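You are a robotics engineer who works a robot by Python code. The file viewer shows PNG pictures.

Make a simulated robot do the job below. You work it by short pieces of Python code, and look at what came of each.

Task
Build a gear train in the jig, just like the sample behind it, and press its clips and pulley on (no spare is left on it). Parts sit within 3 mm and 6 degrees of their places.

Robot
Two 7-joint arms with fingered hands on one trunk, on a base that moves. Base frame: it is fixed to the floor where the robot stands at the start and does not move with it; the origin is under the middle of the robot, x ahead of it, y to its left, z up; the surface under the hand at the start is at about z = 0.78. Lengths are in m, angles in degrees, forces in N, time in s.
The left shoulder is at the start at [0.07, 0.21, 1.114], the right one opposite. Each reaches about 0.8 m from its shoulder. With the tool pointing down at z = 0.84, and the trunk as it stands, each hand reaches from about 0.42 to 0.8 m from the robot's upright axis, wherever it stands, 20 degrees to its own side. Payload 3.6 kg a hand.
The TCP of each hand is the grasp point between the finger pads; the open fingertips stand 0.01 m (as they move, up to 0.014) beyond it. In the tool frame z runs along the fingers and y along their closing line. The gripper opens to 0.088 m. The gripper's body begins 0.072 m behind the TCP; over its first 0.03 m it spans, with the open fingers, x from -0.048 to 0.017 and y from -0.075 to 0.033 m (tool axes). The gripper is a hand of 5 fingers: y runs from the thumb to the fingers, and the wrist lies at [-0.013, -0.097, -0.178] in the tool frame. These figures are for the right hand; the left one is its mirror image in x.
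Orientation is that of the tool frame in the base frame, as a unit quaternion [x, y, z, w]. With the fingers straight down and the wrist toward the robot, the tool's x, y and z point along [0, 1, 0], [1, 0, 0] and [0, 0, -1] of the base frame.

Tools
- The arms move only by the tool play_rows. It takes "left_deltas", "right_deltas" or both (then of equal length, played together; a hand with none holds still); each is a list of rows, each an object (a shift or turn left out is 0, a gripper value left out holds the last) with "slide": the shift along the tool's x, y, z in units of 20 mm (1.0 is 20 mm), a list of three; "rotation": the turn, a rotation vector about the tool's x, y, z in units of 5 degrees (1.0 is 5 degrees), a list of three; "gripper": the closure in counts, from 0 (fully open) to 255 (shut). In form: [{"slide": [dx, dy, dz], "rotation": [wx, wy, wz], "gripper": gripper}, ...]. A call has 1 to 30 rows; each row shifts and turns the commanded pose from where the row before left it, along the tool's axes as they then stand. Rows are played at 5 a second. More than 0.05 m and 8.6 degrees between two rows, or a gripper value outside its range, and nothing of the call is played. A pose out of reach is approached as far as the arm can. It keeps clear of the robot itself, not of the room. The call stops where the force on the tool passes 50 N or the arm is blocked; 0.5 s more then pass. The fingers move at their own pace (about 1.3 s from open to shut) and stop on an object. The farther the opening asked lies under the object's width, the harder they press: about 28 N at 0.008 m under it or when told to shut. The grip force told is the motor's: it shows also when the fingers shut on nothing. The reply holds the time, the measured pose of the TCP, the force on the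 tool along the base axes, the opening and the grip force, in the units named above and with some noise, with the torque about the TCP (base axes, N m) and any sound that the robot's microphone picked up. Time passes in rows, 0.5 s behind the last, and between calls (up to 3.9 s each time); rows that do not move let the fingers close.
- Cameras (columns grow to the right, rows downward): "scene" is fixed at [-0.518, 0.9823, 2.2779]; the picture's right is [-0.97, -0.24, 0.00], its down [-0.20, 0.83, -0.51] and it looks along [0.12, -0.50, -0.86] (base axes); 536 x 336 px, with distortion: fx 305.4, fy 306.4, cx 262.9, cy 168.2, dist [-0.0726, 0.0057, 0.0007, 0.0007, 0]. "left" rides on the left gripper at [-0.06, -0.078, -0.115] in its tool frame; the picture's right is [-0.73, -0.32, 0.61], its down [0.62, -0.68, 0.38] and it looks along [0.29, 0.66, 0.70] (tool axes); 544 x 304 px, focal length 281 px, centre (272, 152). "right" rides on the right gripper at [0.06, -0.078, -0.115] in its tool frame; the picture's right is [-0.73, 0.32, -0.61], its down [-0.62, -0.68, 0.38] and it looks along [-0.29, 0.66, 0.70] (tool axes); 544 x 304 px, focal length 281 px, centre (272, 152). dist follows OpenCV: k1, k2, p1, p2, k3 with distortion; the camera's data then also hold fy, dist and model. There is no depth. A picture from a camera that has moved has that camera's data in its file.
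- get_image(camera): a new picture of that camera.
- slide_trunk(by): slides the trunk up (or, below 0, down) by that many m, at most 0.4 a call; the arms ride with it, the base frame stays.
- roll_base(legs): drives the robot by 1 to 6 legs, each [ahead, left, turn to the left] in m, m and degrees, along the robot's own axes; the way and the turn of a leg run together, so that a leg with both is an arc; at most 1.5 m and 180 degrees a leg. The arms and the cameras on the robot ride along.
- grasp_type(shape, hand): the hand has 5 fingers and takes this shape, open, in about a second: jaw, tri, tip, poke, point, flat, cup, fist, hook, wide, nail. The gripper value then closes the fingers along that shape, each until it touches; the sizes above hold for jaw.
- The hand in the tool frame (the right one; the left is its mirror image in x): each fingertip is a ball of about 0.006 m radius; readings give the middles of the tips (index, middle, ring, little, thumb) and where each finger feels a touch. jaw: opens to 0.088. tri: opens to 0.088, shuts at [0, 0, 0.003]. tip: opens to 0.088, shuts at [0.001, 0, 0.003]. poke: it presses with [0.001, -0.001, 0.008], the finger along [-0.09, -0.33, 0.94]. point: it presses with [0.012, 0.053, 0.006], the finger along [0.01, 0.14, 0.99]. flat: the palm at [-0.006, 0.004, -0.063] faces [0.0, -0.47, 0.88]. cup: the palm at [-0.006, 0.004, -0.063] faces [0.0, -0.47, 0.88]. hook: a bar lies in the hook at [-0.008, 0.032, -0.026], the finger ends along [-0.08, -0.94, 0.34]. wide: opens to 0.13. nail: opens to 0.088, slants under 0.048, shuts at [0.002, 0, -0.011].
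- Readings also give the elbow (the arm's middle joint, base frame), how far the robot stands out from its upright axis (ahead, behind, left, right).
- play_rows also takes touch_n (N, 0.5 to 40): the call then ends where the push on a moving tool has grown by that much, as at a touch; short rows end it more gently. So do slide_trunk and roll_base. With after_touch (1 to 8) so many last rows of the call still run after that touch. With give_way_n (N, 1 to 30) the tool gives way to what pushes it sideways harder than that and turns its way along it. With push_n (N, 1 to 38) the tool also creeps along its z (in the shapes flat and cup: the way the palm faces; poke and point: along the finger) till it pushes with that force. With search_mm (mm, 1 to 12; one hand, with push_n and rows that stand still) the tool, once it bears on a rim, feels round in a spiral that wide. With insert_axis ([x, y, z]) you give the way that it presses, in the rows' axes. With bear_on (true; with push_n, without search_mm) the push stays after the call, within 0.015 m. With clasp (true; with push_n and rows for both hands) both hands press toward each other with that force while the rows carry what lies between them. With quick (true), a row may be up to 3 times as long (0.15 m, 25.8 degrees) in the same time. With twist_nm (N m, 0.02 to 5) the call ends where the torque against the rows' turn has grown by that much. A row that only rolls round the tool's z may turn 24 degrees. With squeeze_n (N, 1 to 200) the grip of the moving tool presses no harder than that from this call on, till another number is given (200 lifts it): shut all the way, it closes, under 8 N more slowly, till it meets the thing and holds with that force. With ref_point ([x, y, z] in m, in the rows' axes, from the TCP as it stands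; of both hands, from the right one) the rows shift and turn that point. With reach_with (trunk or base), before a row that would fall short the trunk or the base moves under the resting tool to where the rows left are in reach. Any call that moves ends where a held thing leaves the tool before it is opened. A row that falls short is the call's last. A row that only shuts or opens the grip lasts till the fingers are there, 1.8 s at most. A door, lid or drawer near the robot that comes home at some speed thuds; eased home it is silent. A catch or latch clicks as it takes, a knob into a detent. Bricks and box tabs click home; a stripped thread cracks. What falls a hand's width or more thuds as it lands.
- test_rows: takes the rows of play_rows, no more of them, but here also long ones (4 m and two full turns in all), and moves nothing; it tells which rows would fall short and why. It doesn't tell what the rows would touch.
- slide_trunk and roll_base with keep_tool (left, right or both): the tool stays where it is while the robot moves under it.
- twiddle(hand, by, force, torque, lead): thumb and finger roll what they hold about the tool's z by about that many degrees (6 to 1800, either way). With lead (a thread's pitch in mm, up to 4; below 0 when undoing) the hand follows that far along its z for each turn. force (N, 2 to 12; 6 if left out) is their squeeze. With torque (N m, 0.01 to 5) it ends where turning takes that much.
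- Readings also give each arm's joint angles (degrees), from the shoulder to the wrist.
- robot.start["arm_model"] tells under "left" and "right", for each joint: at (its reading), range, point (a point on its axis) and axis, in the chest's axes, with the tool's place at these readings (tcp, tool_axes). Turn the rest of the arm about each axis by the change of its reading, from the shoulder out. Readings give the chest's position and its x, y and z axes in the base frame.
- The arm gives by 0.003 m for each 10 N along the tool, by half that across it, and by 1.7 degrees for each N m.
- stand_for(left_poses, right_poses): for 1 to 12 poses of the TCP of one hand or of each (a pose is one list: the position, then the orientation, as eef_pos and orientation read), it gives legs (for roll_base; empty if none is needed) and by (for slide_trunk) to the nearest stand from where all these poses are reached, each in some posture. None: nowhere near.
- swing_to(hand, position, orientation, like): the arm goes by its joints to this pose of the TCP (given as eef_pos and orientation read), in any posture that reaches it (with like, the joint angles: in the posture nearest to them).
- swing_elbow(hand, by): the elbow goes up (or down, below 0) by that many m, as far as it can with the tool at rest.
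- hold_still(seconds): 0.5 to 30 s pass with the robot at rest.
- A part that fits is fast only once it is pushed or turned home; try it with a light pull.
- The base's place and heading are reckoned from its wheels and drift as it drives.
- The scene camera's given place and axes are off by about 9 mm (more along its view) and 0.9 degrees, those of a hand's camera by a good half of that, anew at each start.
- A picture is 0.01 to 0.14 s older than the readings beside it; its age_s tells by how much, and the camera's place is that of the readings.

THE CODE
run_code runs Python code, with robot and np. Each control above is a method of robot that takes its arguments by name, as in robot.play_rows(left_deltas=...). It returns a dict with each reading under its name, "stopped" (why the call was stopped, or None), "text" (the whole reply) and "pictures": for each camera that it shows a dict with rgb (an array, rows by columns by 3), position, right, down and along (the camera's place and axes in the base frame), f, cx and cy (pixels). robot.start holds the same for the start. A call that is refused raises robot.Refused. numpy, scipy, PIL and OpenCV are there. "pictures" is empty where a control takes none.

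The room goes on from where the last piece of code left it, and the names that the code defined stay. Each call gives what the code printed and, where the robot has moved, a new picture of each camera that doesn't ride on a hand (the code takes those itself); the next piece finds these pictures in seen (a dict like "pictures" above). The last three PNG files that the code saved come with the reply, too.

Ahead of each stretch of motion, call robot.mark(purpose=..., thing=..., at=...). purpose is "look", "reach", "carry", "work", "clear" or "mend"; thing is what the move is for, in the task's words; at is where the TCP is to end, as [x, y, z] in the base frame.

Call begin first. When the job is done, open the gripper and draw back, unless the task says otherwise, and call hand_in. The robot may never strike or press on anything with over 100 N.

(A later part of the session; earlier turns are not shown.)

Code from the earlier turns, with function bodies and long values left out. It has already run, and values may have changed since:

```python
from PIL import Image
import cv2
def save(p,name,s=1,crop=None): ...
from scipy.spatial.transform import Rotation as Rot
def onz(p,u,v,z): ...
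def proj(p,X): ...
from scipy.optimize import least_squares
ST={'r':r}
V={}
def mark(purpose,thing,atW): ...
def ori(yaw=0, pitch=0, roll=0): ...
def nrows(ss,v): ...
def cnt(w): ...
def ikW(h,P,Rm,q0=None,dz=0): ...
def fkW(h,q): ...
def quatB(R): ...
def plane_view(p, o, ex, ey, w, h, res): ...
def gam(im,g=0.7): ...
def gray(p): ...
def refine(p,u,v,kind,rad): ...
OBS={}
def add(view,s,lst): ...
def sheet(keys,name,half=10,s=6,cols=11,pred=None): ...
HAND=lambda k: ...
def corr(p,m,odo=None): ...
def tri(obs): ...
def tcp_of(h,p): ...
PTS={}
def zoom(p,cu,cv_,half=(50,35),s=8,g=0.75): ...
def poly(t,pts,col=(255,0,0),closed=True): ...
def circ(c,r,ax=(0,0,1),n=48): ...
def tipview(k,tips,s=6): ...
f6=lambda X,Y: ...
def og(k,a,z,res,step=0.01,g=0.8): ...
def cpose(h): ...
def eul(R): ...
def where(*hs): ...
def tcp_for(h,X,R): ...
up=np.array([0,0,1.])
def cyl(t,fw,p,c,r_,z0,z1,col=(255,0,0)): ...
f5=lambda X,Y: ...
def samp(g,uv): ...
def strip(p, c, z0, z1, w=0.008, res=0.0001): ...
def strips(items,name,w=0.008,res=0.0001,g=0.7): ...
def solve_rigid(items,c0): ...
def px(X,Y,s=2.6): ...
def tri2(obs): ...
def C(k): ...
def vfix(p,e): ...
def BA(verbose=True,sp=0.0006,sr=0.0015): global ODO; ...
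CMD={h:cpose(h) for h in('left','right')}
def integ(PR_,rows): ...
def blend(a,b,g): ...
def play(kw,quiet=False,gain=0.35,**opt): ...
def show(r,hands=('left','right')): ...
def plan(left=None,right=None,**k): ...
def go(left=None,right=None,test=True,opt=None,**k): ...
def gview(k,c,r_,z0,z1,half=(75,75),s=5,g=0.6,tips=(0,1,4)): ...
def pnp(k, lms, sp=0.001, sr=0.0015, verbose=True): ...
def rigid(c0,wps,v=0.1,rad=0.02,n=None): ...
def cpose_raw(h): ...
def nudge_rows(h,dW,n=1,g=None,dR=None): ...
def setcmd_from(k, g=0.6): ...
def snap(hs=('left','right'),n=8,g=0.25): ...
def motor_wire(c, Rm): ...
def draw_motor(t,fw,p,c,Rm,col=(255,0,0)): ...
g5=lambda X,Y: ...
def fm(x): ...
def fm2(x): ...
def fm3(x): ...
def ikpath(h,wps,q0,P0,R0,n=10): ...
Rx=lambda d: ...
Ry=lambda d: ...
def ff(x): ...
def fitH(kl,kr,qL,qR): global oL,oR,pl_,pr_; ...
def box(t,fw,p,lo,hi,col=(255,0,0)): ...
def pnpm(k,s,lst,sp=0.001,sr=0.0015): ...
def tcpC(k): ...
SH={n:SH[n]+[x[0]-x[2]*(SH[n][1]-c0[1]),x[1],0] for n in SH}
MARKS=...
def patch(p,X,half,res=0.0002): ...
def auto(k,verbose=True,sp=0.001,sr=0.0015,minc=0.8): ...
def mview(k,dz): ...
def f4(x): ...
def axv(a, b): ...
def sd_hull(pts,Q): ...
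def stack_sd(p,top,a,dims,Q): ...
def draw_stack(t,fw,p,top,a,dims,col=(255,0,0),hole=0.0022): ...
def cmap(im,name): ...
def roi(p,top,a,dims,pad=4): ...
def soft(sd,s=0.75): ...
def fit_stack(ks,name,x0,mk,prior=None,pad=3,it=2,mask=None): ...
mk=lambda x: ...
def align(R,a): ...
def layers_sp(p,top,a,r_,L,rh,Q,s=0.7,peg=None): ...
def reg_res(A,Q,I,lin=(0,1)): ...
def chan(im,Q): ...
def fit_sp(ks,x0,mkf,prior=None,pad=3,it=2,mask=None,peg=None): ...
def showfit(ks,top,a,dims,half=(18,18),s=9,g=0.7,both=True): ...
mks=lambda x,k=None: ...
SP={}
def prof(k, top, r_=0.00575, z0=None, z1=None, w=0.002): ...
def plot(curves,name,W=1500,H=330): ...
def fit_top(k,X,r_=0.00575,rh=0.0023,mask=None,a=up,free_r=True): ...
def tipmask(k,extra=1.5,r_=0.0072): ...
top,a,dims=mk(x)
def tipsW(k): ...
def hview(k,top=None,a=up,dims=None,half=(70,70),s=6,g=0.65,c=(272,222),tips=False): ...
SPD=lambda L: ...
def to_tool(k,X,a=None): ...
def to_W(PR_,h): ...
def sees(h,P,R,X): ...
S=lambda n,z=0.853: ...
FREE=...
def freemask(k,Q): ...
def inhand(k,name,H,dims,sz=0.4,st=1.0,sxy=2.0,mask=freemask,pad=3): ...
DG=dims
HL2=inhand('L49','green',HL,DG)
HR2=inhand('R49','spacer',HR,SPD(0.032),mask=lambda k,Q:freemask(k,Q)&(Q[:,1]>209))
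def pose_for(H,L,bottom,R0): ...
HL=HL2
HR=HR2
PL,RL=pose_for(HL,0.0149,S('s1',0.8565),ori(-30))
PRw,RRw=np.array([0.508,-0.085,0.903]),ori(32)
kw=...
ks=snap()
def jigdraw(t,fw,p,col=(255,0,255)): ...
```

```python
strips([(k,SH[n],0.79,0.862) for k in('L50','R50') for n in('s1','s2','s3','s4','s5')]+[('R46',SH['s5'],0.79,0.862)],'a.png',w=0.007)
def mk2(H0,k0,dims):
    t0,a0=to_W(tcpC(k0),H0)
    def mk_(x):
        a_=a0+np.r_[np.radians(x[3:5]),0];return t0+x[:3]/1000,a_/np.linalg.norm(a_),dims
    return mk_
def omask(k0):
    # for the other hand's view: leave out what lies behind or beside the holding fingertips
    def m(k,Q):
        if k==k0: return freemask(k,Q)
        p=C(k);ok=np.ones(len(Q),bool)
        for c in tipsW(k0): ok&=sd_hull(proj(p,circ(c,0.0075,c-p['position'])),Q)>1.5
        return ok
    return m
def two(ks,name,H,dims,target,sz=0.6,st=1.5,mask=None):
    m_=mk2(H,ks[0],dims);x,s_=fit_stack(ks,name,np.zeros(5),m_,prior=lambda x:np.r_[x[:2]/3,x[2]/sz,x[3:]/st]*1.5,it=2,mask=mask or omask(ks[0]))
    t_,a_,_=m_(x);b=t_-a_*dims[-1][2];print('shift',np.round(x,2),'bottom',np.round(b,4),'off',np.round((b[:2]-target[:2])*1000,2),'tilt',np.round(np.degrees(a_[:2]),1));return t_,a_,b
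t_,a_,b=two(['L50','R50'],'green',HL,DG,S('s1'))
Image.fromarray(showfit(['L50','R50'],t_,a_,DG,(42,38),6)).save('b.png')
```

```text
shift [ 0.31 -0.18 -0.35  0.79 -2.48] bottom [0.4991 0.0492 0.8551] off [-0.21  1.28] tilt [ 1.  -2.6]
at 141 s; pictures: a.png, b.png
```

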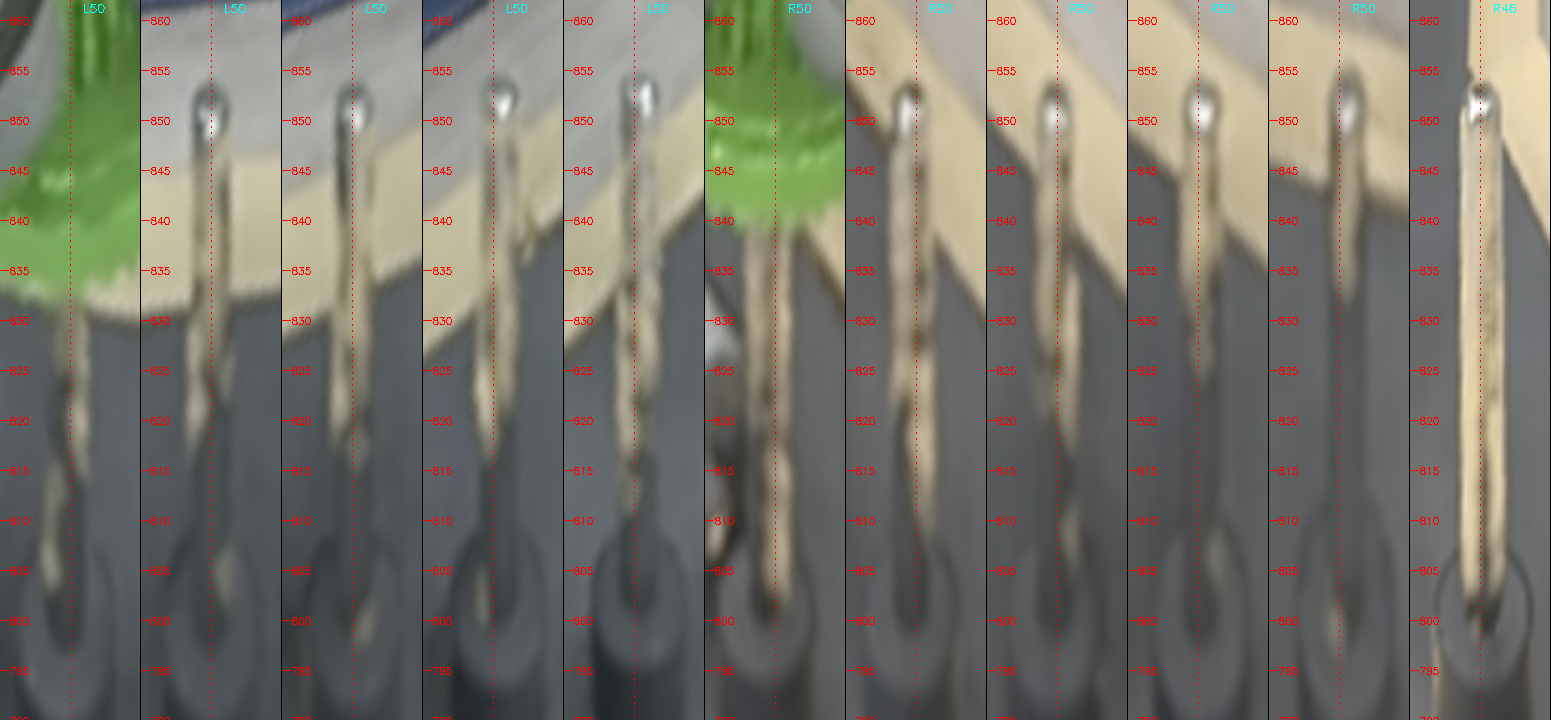

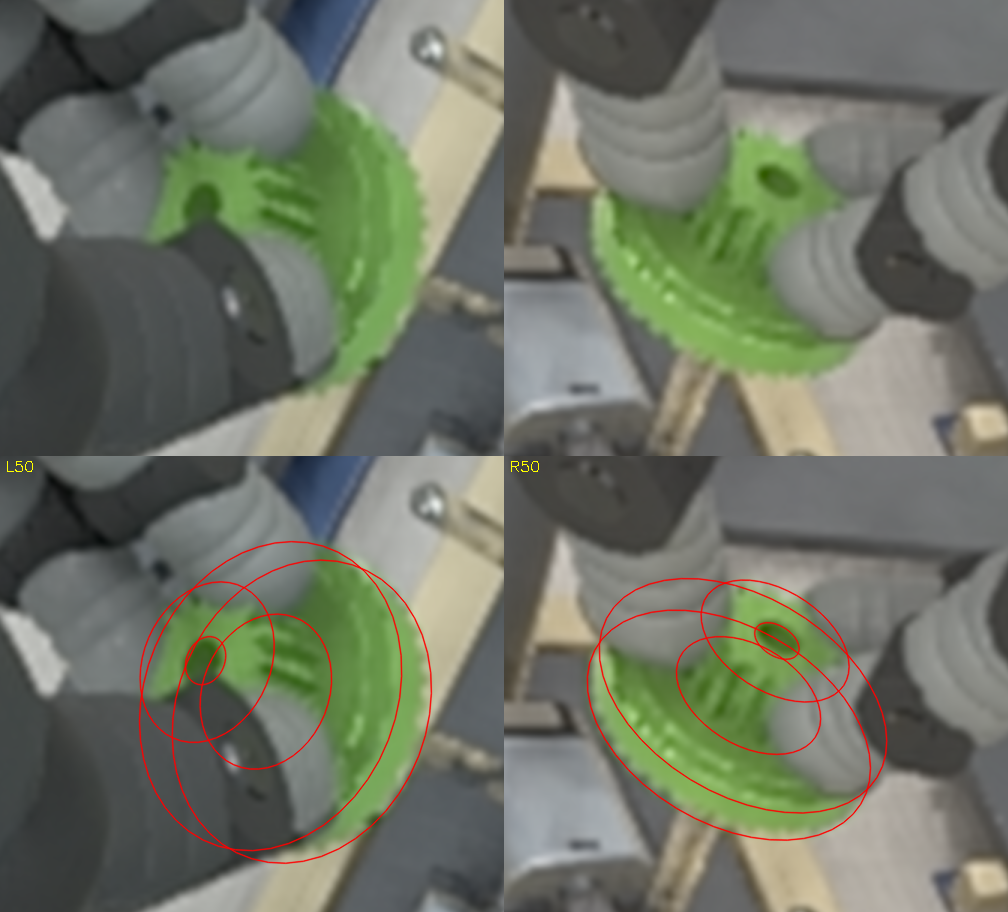

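```python
def lat(k,X):
    d=np.r_[X[:2]-C(k)['position'][:2],0];d/=np.linalg.norm(d);return np.array([d[1],-d[0],0])
def each(ks,name,H,dims,target,sl=(0,0),st=1.0,mask=None):
    E=[];o=[]
    for k,s in zip(ks,sl):
        m_=mk2(H,ks[0],dims);x,s_=fit_stack([k],name,np.zeros(5),m_,prior=lambda x:np.r_[x[:2]/3,x[2]/0.3,x[3:]/st]*1.5,it=2,mask=mask or omask(ks[0]))
        t_,a_,_=m_(x);b=t_-a_*dims[-1][2];e=lat(k,target);E.append(e[:2]);o.append((b-target)@e*1000-s)
        print(k,'shift',np.round(x,2),'bottom-target',np.round((b-target)*1000,2),'lateral',round(o[-1],2),'e',np.round(e[:2],2))
    d=np.linalg.solve(np.array(E),o);print('offset from the shaft, mm',np.round(d,2));return d/1000
d=each(['L50','R50'],'green',HL,DG,S('s1'),(0,-0.6))
for n,dd in dict(s1=(-0.5,0),s2=(-0.45,0.05),s3=(-0.3,-0.1),s4=(-0.25,-0.4),s5=(-0.2,-0.6)).items(): SH[n]=np.array(SH[n],float);SH[n][:2]+=np.array(dd)/1000
print(SH)
print(tcpC('L50')[0],CMD['left'][0])
```

```text
L50 shift [-0.06  0.23  0.    0.12 -0.34] bottom-target [-0.41  1.13  2.39] lateral -1.17 e [ 0.13 -0.99]
R50 shift [ 0.27 -0.89 -0.06  0.23 -6.5 ] bottom-target [-0.11  1.61  2.43] lateral -0.44 e [ 0.81 -0.59]
offset from the shaft, mm [0.35 1.22]
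{'pL': array([0.4998, 0.1006, 0.    ]), 's1': array([0.4989, 0.048 , 0.    ]), 's2': array([0.4987, 0.0258, 0.    ]), 's3': array([0.4986, 0.001 , 0.    ]), 's4': array([ 0.4984, -0.0261,  0.    ]), 's5': array([ 0.4982, -0.0557,  0.    ]), 'pR': array([ 0.4981, -0.0903,  0.    ])}
[0.4983 0.0493 0.8717] [0.4985 0.0486 0.8725]
at 141 s; pictures: none, as the robot has not moved
```

```python
def down_rows(h,corr,depth,step=0.005,first=0.0015):
    rows=nudge_rows(h,[corr[0],corr[1],0],1)+[{}]*0
    zs=[first,first,0.003];rest=depth-sum(zs);n=max(1,int(np.ceil(rest/step)));zs+=[rest/n]*n
    for z in zs: rows+=nudge_rows(h,[0,0,-z],1)
    return rows
mark('carry','green gear',np.r_[SH['s1'][:2],0.819])
r=play({'left_deltas':down_rows('left',[-0.00035,-0.0011],0.0525)},touch_n=2.5)
ks=snap()
for k in ks: auto(k)
def both(ks,items,name='a.png',half=(75,75),s=5.5,at=None):
    ims=[]
    for k in ks:
        p=C(k);u=proj(p,at);u=np.clip(u,[half[0],half[1]],[544-half[0],304-half[1]]);t,fw,bw=zoom(p,*u,half,s,0.65)
        for it in items: draw_stack(t,fw,p,*it)
        ims.append(t)
    Image.fromarray(np.hstack(ims)).save(name)
both(ks,[(*to_W(tcpC(ks[0]),HL),DG)],at=S('s1',0.82));print(to_W(tcpC(ks[0]),HL))
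```

```text
left rest-cmd mm [0.5 0.9 1.6]
left P [0.4986 0.0484 0.8217] [-30.1  -0.4  -0.1] F [-0.7 -0.2 -0.7] w 0.0022 gf 3.1 q [ 63.  37. -79. 112.  41. -65.  47.]
   tips [[-0.0078, 0.0075, 0.0036], [0.0069, 0.0085, 0.0037], [0.0, -0.0095, 0.0034]] touch [[-0.0045, 0.0039, 0.0037], [0.0033, 0.005, 0.004], None, None, [-0.0004, -0.0062, 0.004]]
t 144.3 []
views ['L51', 'R51']
L51 fix [-0.4  0.   0.9 -0.5 -0.5 -0.8] {'mRfl': (0.96, 0.3), 'b3': (0.99, 0.1), 'b4': (0.99, 0.1)}
R51 fix [-0.4  0.7 -0.   0.2  0.3  0.7] {'mLfr': (0.83, 0.1), 'b1': (1.0, 0.0), 'b2': (1.0, 0.1), 'b3': (1.0, 0.0), 'b4': (1.0, 0.1), 'b5': (1.0, 0.1)}
(array([0.4989, 0.0473, 0.8205]), array([0.0024, 0.    , 1.    ]))
at 144 s; pictures: scene, a.png
```

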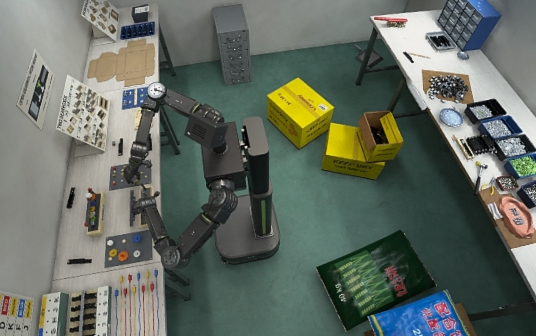

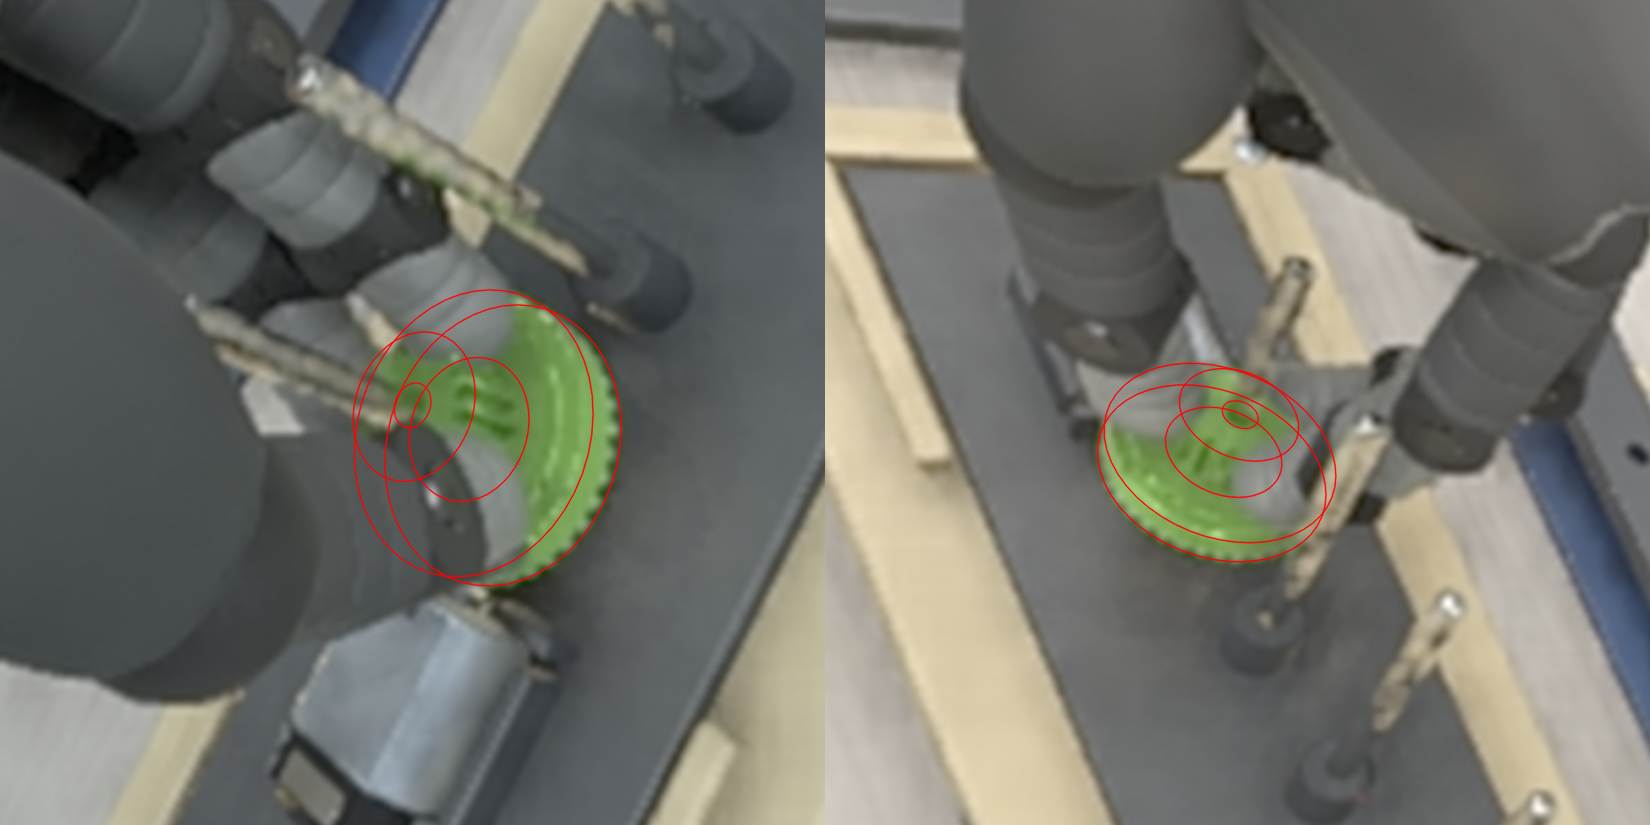

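```python
setcmd_from('L51');setcmd_from('R51')
mark('carry','green gear',np.r_[SH['s1'][:2],0.819])
r=play({'left_deltas':nudge_rows('left',[0,0.0002,-0.002],1,cnt(0.019))},squeeze_n=4)
P0,R0=CMD['left']
PR,RR=pose_for(HR,0.032,S('s5',0.8565),ori(30))
mark('carry','spacer',PR)
kw=plan(left=[(P0+[0,0,0.058],R0),(np.array([0.512,0.085,0.905]),ori(-35))],right=[(PR+[0.002,-0.004,0.016],RR),(PR,RR)],v=0.09,rad=0.012)
print(robot.test_rows(**kw)['text'][:30]);r=play(kw)
ks=snap()
for k in ks: auto(k)
both(ks,[(*to_W(tcpC(ks[1]),HR),SPD(0.032)),(S('s5'),up,[(0.0017,0,0.051)],(255,0,255),0)],at=S('s5',0.86),half=(60,60),s=7)
save(V[ks[0]],'b.png',2)
```

```text
L51 marks-cmd [-0.3  0.   1.2]
R51 marks-cmd [-0.4  0.8  0.1]
   left rest-cmd mm [ 0.2 -1.1  0.1]
left P [0.4984 0.047  0.8194] [-30.1  -0.2  -0.1] F [-0.8  0.4 -0.1] w 0.0187 gf 0.0 q [ 63.  37. -79. 111.  41. -65.  47.]
t 146.3 []
every row is in reach
left fin
   left rest-cmd mm [ 1.  -0.2 -1.1]   right rest-cmd mm [-0.5  0.2 -0.5]
left P [0.513  0.0848 0.9039] [-35.    0.2  -0.1] F [-0.6  0.9 -0.9] w 0.0187 gf 0.0 q [ 71.  44. -73. 113.  58. -68.  34.]
right P [ 0.4979 -0.0555  0.8841] [30.2  0.1  0.1] F [ 0.5 -1.1  0.1] w 0.0043 gf 3.9 q [ 103.   37. -116.  116. -124.   48. -115.]
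   tips [[0.0066, 0.0057, 0.0043], [-0.0065, 0.008, 0.003], [0.0, -0.0099, 0.0017]] touch [[0.0036, 0.0039, 0.0033], [-0.005, 0.0053, 0.0029], None, None, [0.0006, -0.0053, 0.0021]]
t 149.1 []
views ['L52', 'R52']
L52 fix [ 0.4  0.6 -0.6  0.4 -0.  -0. ] {'mRfl': (0.97, 0.2), 'b1': (0.99, 0.1), 'b2': (0.99, 0.0), 'b3': (0.98, 0.1), 'b4': (0.98, 0.1), 'b5': (0.94, 0.3), 'bR': (0.96, 0.0)}
R52 fix [-0.7 -0.1  0.1  0.4 -0.1 -0.2] {'jfl': (0.92, 0.5), 'mLnr': (0.92, 0.1), 'mLfr': (0.96, 0.0), 'b1': (0.99, 0.0), 'b2': (0.98, 0.1), 'b3': (0.99, 0.1), 'b4': (0.99, 0.2), 'bL': (0.93, 0.4), 'wB': (0.82, 0.4)}
at 149 s; pictures: scene, a.png, b.png
```

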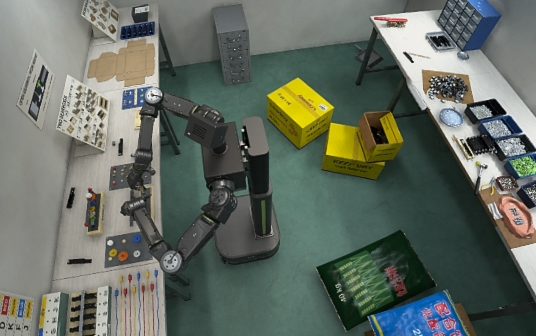

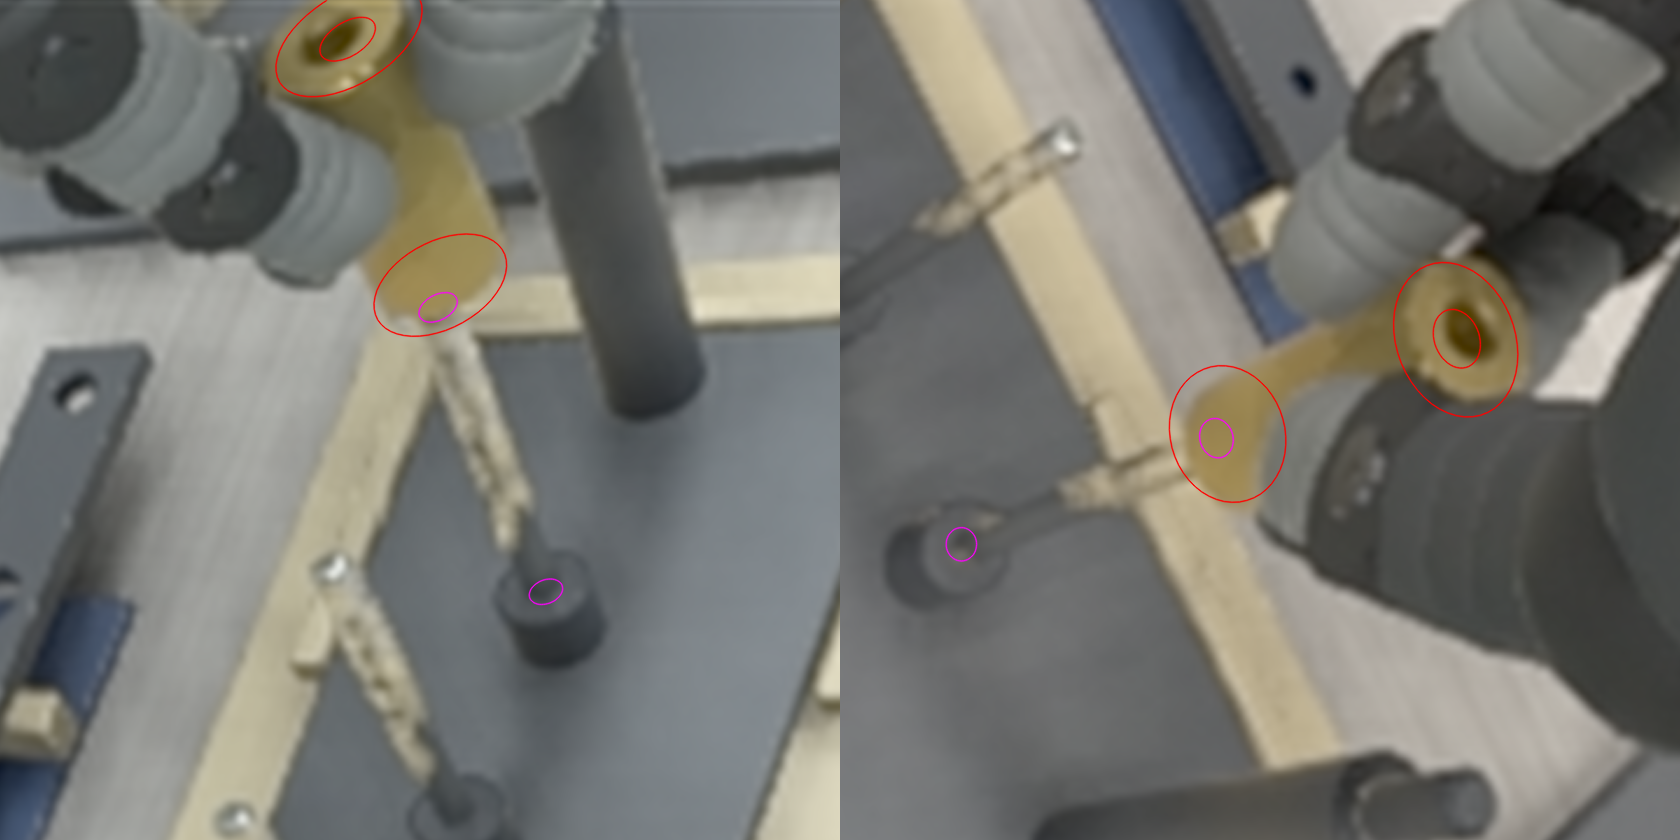

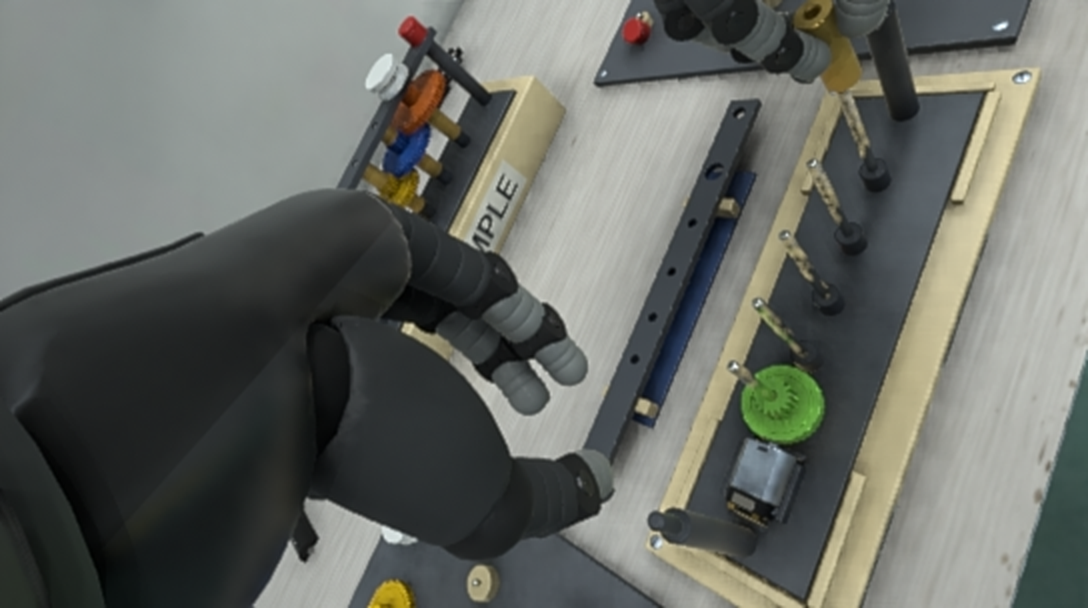

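```python
def cmap(im,name):
    im=np.asarray(im,float);R_,G_,B_=im[...,0],im[...,1],im[...,2];s=im.max(-1)+25
    m={'green':(G_-B_)/s/0.45,'blue':(B_-R_)/s/0.42,'yellow':(np.minimum(R_,G_)-B_)/s/0.55,'orange':(R_-B_)/s/0.62,'red':(R_-G_)/s/0.55,'spacer':((R_-B_)/s-0.1)/0.32,'white':(im.min(-1)-90)/70}[name]
    return np.clip(m,0,1)
def edgefit(items,mk_,x0,prior,sig=0.4):
    # items: (view, kind, points in px); kind 'sil' = on the outline, 'top' = middle of the top face
    def f(x):
        t_,a_,dims=mk_(x);o=[]
        for k,kind,Q in items:
            p=C(k);Q=np.atleast_2d(np.asarray(Q,float))
            o.append(stack_sd(p,t_,a_,dims,Q) if kind=='sil' else (proj(p,t_)-Q[0]))
        return np.r_[np.concatenate(o)/sig,prior(x)]
    s_=least_squares(f,x0,loss='soft_l1');return s_.x,s_.fun
t0,a0=to_W(tcpC('R52'),HR);BW={};ims=[]
for k in('L52','R52'):
    p=C(k);u=proj(p,t0-a0*0.018);t,fw,bw=zoom(p,u[0],max(u[1],32),(35,32),12,0.65);BW[k]=bw;ims.append(t)
Image.fromarray(np.hstack(ims)).save('a.png')
strips([(k,SH['s5'],0.83,0.90) for k in('L52','R52')],'b.png',w=0.012,res=0.00007)
```

```text
at 149 s; pictures: a.png, b.png
```

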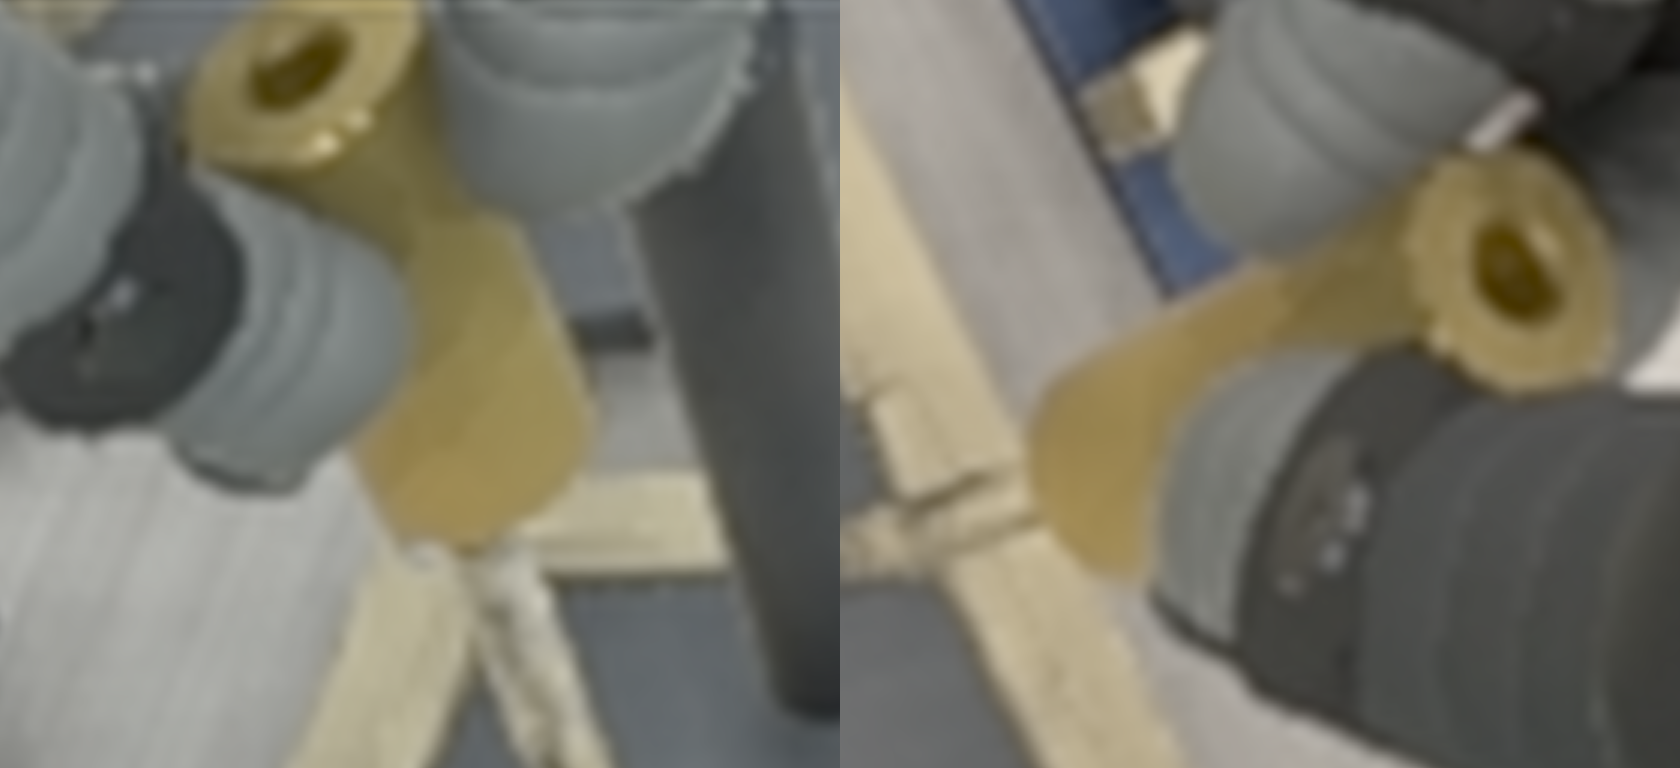

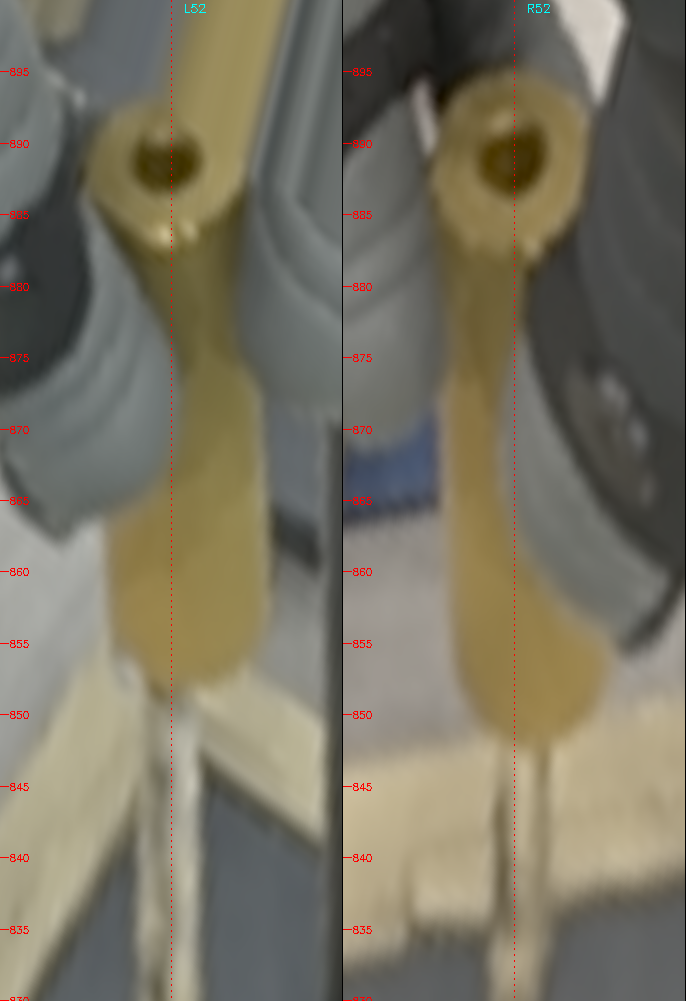

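```python
def solve2(ks,target,l): return np.r_[np.linalg.solve(np.array([lat(k,target)[:2] for k in ks]),np.array(l)/1000),0]
def rows_to(h,poses):
    P,R=CMD[h];rows=[]
    for Pn,Rn in poses:
        rows.append({'slide':(R.T@(Pn-P)/0.02).tolist(),'rotation':(np.degrees(Rot.from_matrix(R.T@Rn).as_rotvec())/5).tolist()});P,R=Pn,Rn
    return rows
def insert_rows(h,off,axis,lever,depth,step=0.005):
    # off: offset of the part's lower end from the shaft; axis: its axis now; lever: TCP height over that end
    P,R=CMD[h];b=P-up*lever;v=np.cross(axis/np.linalg.norm(axis),up);Q=Rot.from_rotvec(v).as_matrix()
    P1=b-off+Q@(P-b);R1=Q@R
    zs=[0,0.0015,0.0015,0.003];rest=depth-sum(zs);n=max(1,int(np.ceil(rest/step)));zs=np.cumsum(zs+[rest/n]*n)
    return rows_to(h,[(P1-up*z,R1) for z in zs])
ob=solve2(['L52','R52'],S('s5'),(1.35,0.6));ot=solve2(['L52','R52'],S('s5'),(-0.3,-0.75));print(ob,ot)
mark('carry','spacer',np.r_[SH['s5'][:2],0.842])
r=play({'right_deltas':insert_rows('right',ob,ot-ob+up*0.032,0.0275,0.043)},touch_n=2.5)
ks=snap()
for k in ks: auto(k)
both(ks,[(S('s5',0.846),up,SPD(0.032))],at=S('s5',0.84),half=(75,75),s=5.5)
```

```text
[-0.0013 -0.0004  0.    ] [-0.0001  0.0008  0.    ]
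   right rest-cmd mm [-0.5  0.1  0.9]
right P [ 0.498  -0.0562  0.8423] [30.2  0.7  3.1] F [0.1 0.2 0.5] w 0.003 gf 4.4 q [  95.   38. -116.  115. -137.   45. -109.]
   tips [[0.0066, 0.0057, 0.0043], [-0.0065, 0.008, 0.003], [0.0006, -0.0098, 0.0033]] touch [[0.004, 0.0037, 0.0042], [-0.0048, 0.0044, 0.0027], None, None, [-0.0009, -0.005, 0.0029]]
t 152.1 []
views ['L53', 'R53']
L53 fix [ 0.5  0.3 -0.6  0.3 -0.  -0.1] {'mRfl': (0.99, 0.1), 'b1': (0.99, 0.1), 'b2': (0.99, 0.0), 'b3': (0.99, 0.1), 'b4': (0.99, 0.1), 'b5': (0.98, 0.2)}
R53 fix [-0.6 -0.4  0.3  0.6 -0.4 -1. ] {'jfl': (0.94, 0.7), 'mLfr': (0.98, 0.2), 'b1': (0.99, 0.1), 'b2': (0.99, 0.1), 'b3': (0.99, 0.2), 'bL': (0.85, 0.5), 'wB': (0.81, 0.3)}
at 152 s; pictures: scene, a.png
```

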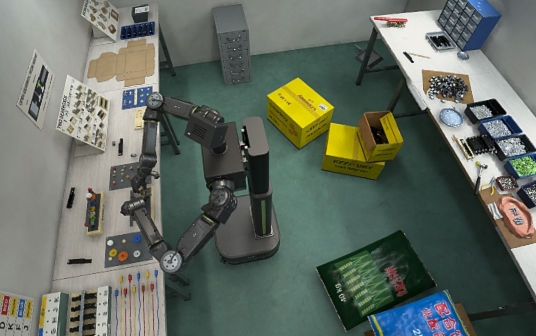

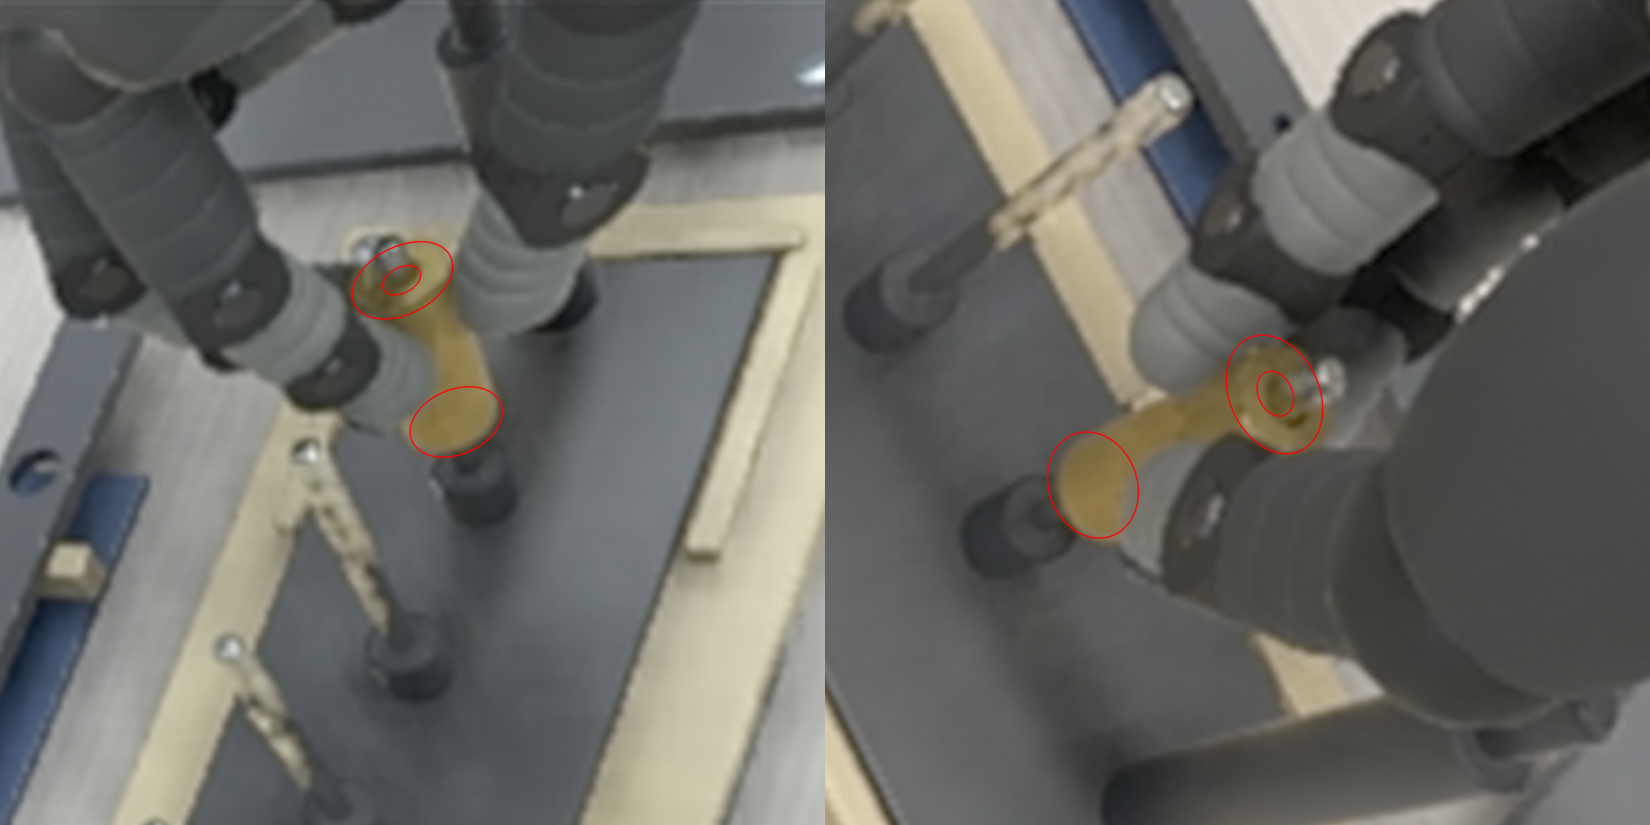

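```python
setcmd_from('L53');setcmd_from('R53')
print(PTS['mRfl'],PTS['mLnr'])
# one more landmark: the right mat's near screw
p=C('R46');X=onz(p,192/3,681/3,PTS['mRfl'][2]);im=np.asarray(p['rgb'],float).mean(-1);u,v=64,227
w=np.clip(im[v-9:v+10,u-9:u+10]-110,0,25);uu=u-9+(w.sum(0)*np.arange(19)).sum()/w.sum();vv=v-9+(w.sum(1)*np.arange(19)).sum()/w.sum()
PTS['mRnl']=onz(p,uu,vv,PTS['mRfl'][2]);OBS[('R46','mRnl')]=(uu,vv);MARKS['mRnl']=0.005;print(PTS['mRnl'])
mark('carry','spacer',np.r_[SH['s5'][:2],0.835])
r=play({'right_deltas':nudge_rows('right',[0,0,-0.007],2,cnt(0.019))},squeeze_n=4,touch_n=3)
SP['H']=np.array([0.5197,-0.2019,0.794]);SP['G']=np.array([0.551,-0.1899,0.794])
WT=np.array([0.543,0.2585,0.807])
P0,R0=CMD['right'];RR=ori(22);PRh=tcp_for('right',SP['H']+[0,0,0.025],RR)
RL=ori(-20);PLh=tcp_for('left',WT+[0,0,0.028],RL)
mark('reach','spacer and white gear',PRh)
kw=plan(left=[(PLh+[-0.004,-0.02,0.035],RL),(PLh,RL)],right=[(P0+[0,0,0.05],R0),(np.array([0.512,-0.15,0.89]),ori(25)),(PRh+[0,0.004,0.03],RR),(PRh,RR)],v=0.14,rad=0.015,gl=cnt(0.02),gr=cnt(0.018))
print(robot.test_rows(**kw)['text'][:30]);r=play(kw)
ks=snap()
for k in ks: auto(k)
save(V[ks[0]],'a.png',2);save(V[ks[1]],'b.png',2)
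```

```text
L53 marks-cmd [ 0.6  0.2 -0.7]
R53 marks-cmd [-0.7 -0.5  0.5]
[ 0.6985 -0.1373  0.7858] [0.478  0.1474 0.7856]
[ 0.4767 -0.1368  0.7858]
   right rest-cmd mm [-1.1 -0.3 -1.2]
right P [ 0.4969 -0.0569  0.8337] [30.1  0.7  3.2] F [-1.   0.1  1.4] w 0.0167 gf 0.1 q [  94.   38. -116.  115. -138.   45. -109.]
t 153.9 []
every row is in reach
left fin
   left rest-cmd mm [-1.1 -0.2  1.3]   right rest-cmd mm [1.1 0.3 0.6]
left P [0.5419 0.2583 0.839 ] [-20.3   0.   -0.1] F [0.2 0.7 0.9] w 0.0214 gf 0.0 q [ 62.  63. -72. 105.  60. -52.  27.]
right P [ 0.5197 -0.2021  0.8223] [22.   0.1 -0.2] F [ 0.5 -0.   0.1] w 0.0157 gf 0.1 q [  98.   56. -122.  111. -128.   37. -125.]
t 156.9 []
views ['L54', 'R54']
L54 fix [ 0.7 -0.2 -0.9  0.3 -0.3 -0.6] {'jfl': (0.9, 0.2), 'mLfr': (0.95, 0.3), 'bL': (0.84, 0.5)}
R54 fix [ 0.5 -0.1  0.3 -0.1 -0.2  0.1] {'jfr': (0.94, 0.3), 'jnr': (0.86, 0.3), 'mRfl': (0.97, 0.1), 'mRnl': (0.97, 0.2)}
at 157 s; pictures: scene, a.png, b.png
```

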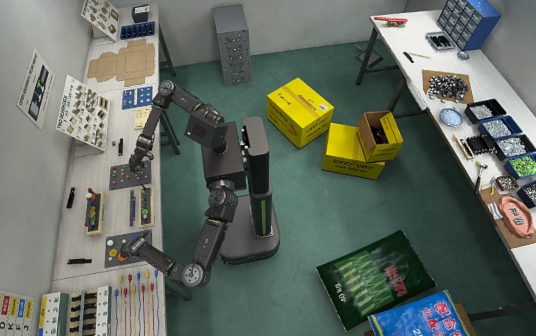

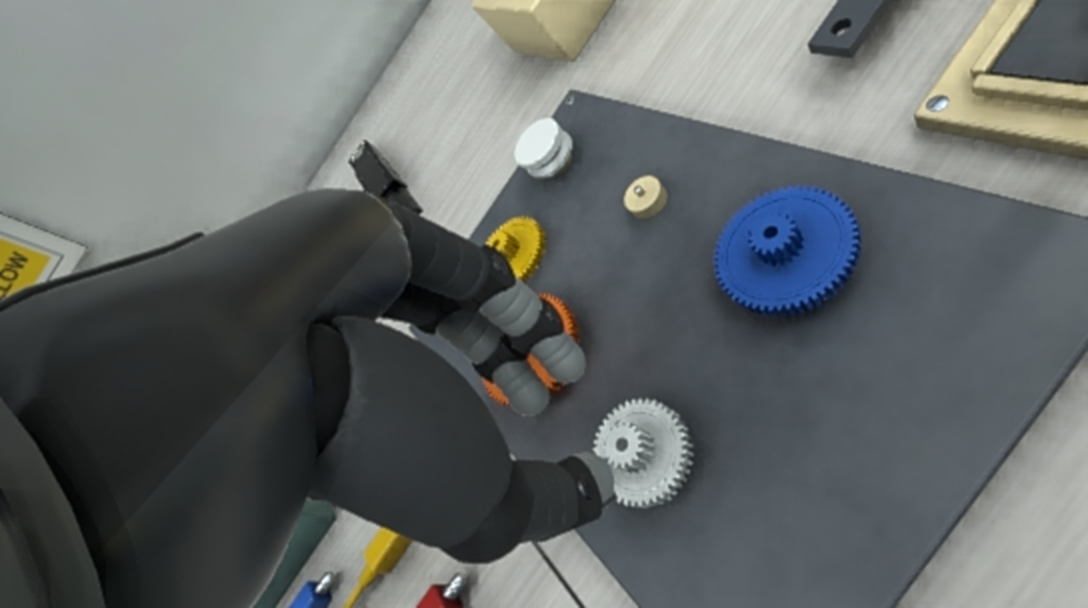

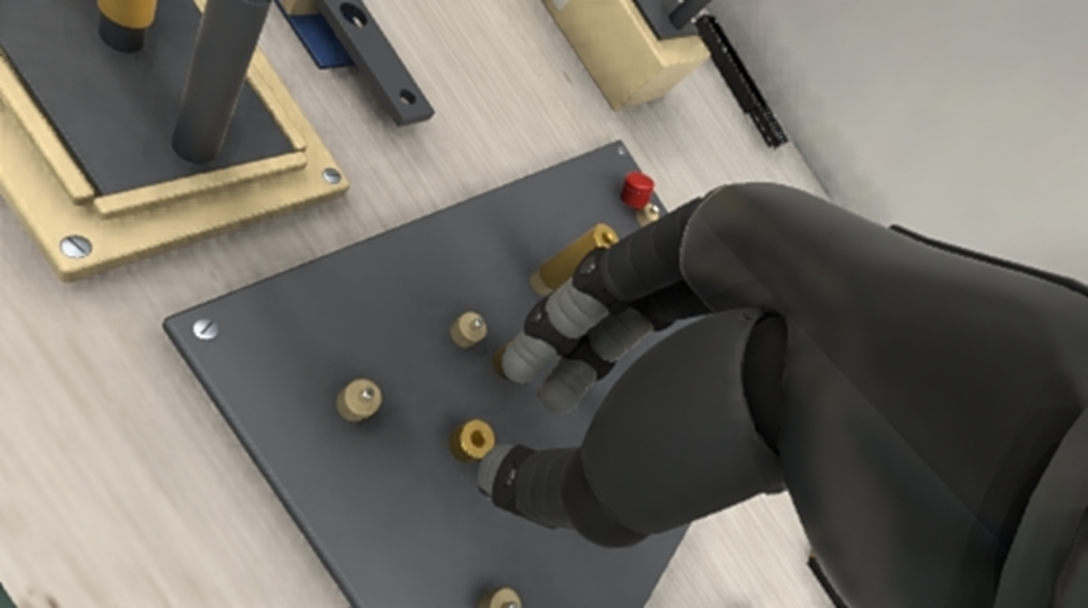

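```python
def hole(k,X,r_=0.0022,a=up):
    # middle of a dark bore near X, in px
    p=C(k);u=proj(p,X);Y=np.asarray(p['rgb'],float)@[.3,.59,.11]
    for _ in range(3):
        e=proj(p,circ(X,r_,a))-proj(p,X)+u;u0,v0=np.floor(e.min(0)-3).astype(int);u1,v1=np.ceil(e.max(0)+3).astype(int)
        U,W_=np.meshgrid(np.arange(max(u0,0),min(u1,543)+1),np.arange(max(v0,0),min(v1,303)+1));Q=np.c_[U.ravel(),W_.ravel()].astype(float);Q=Q[sd_hull(e,Q)<2.2];I=Y[Q[:,1].astype(int),Q[:,0].astype(int)]
        def f(x):
            m=soft(sd_hull((e-u)*x[2]+u+x[:2],Q),0.6);A=np.c_[m,1-m];c=np.linalg.lstsq(A,I,rcond=None)[0];return np.r_[(I-A@c)/8,(x[2]-1)/0.05]
        x=least_squares(f,[0,0,1.],loss='soft_l1').x;u=u+x[:2]
    return u
def tri_hole(ks,X):
    us=[hole(k,X) for k in ks];s_=least_squares(lambda x:np.concatenate([proj(C(k),x)-u for k,u in zip(ks,us)]),X);print(ks,np.round(s_.x,4),'px',np.round(s_.fun,2));return s_.x,us
WT,us=tri_hole(['L54','L2'],np.array([0.543,0.2585,0.807]))
BT,us2=tri_hole(['L54','L2','L42','L17'],np.array([0.5435,0.1803,0.8066]))
print(onz(C('L54'),*us[0],0.8068),onz(C('L54'),*us2[0],0.8068))
def dimsfit(ks,name,top,x0):
    m_=lambda x:(top,up,[(x[0]/1000,0,x[2]/1000),(x[1]/1000,x[2]/1000,x[3]/1000)])
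    x,s_=fit_stack(ks,name,x0,m_,prior=lambda x:(x-x0)/[0.1,2,1,1],mask=lambda k,Q:tipmask(k)(Q));print(name,np.round(x,2));return m_(x)[2]
WT=onz(C('L54'),*us[0],0.8068)
DW=dimsfit(['L54'],'white',WT,np.array([6.5,17.3,9.5,15]));DB=dimsfit(['L54','L42'],'blue',BT,np.array([6.5,21.7,9.5,15]))
t_,rr=fit_top('R54',SP['H']);print(t_,rr)
Image.fromarray(np.hstack([showfit(['L54'],WT,up,DW,(42,42),5),showfit(['L54'],BT,up,DB,(42,42),5),showfit(['R54'],t_,up,SPD(0.008),(21,21),10)])).save('a.png')
```

```text
['L54', 'L2'] [0.5453 0.2583 0.8031] px [-0.26  0.35  0.48 -0.47]
['L54', 'L2', 'L42', 'L17'] [0.5434 0.1801 0.8067] px [-0.19  0.25  0.02 -0.18  0.24  0.16  0.07 -0.26]
[0.543  0.2573 0.8068] [0.5433 0.18   0.8068]
white [ 6.5  16.22  9.03  9.69]
blue [ 6.5  22.07  8.73 13.62]
[ 0.5197 -0.2019  0.794 ] [5.6785 2.502 ]
at 157 s; pictures: a.png
```

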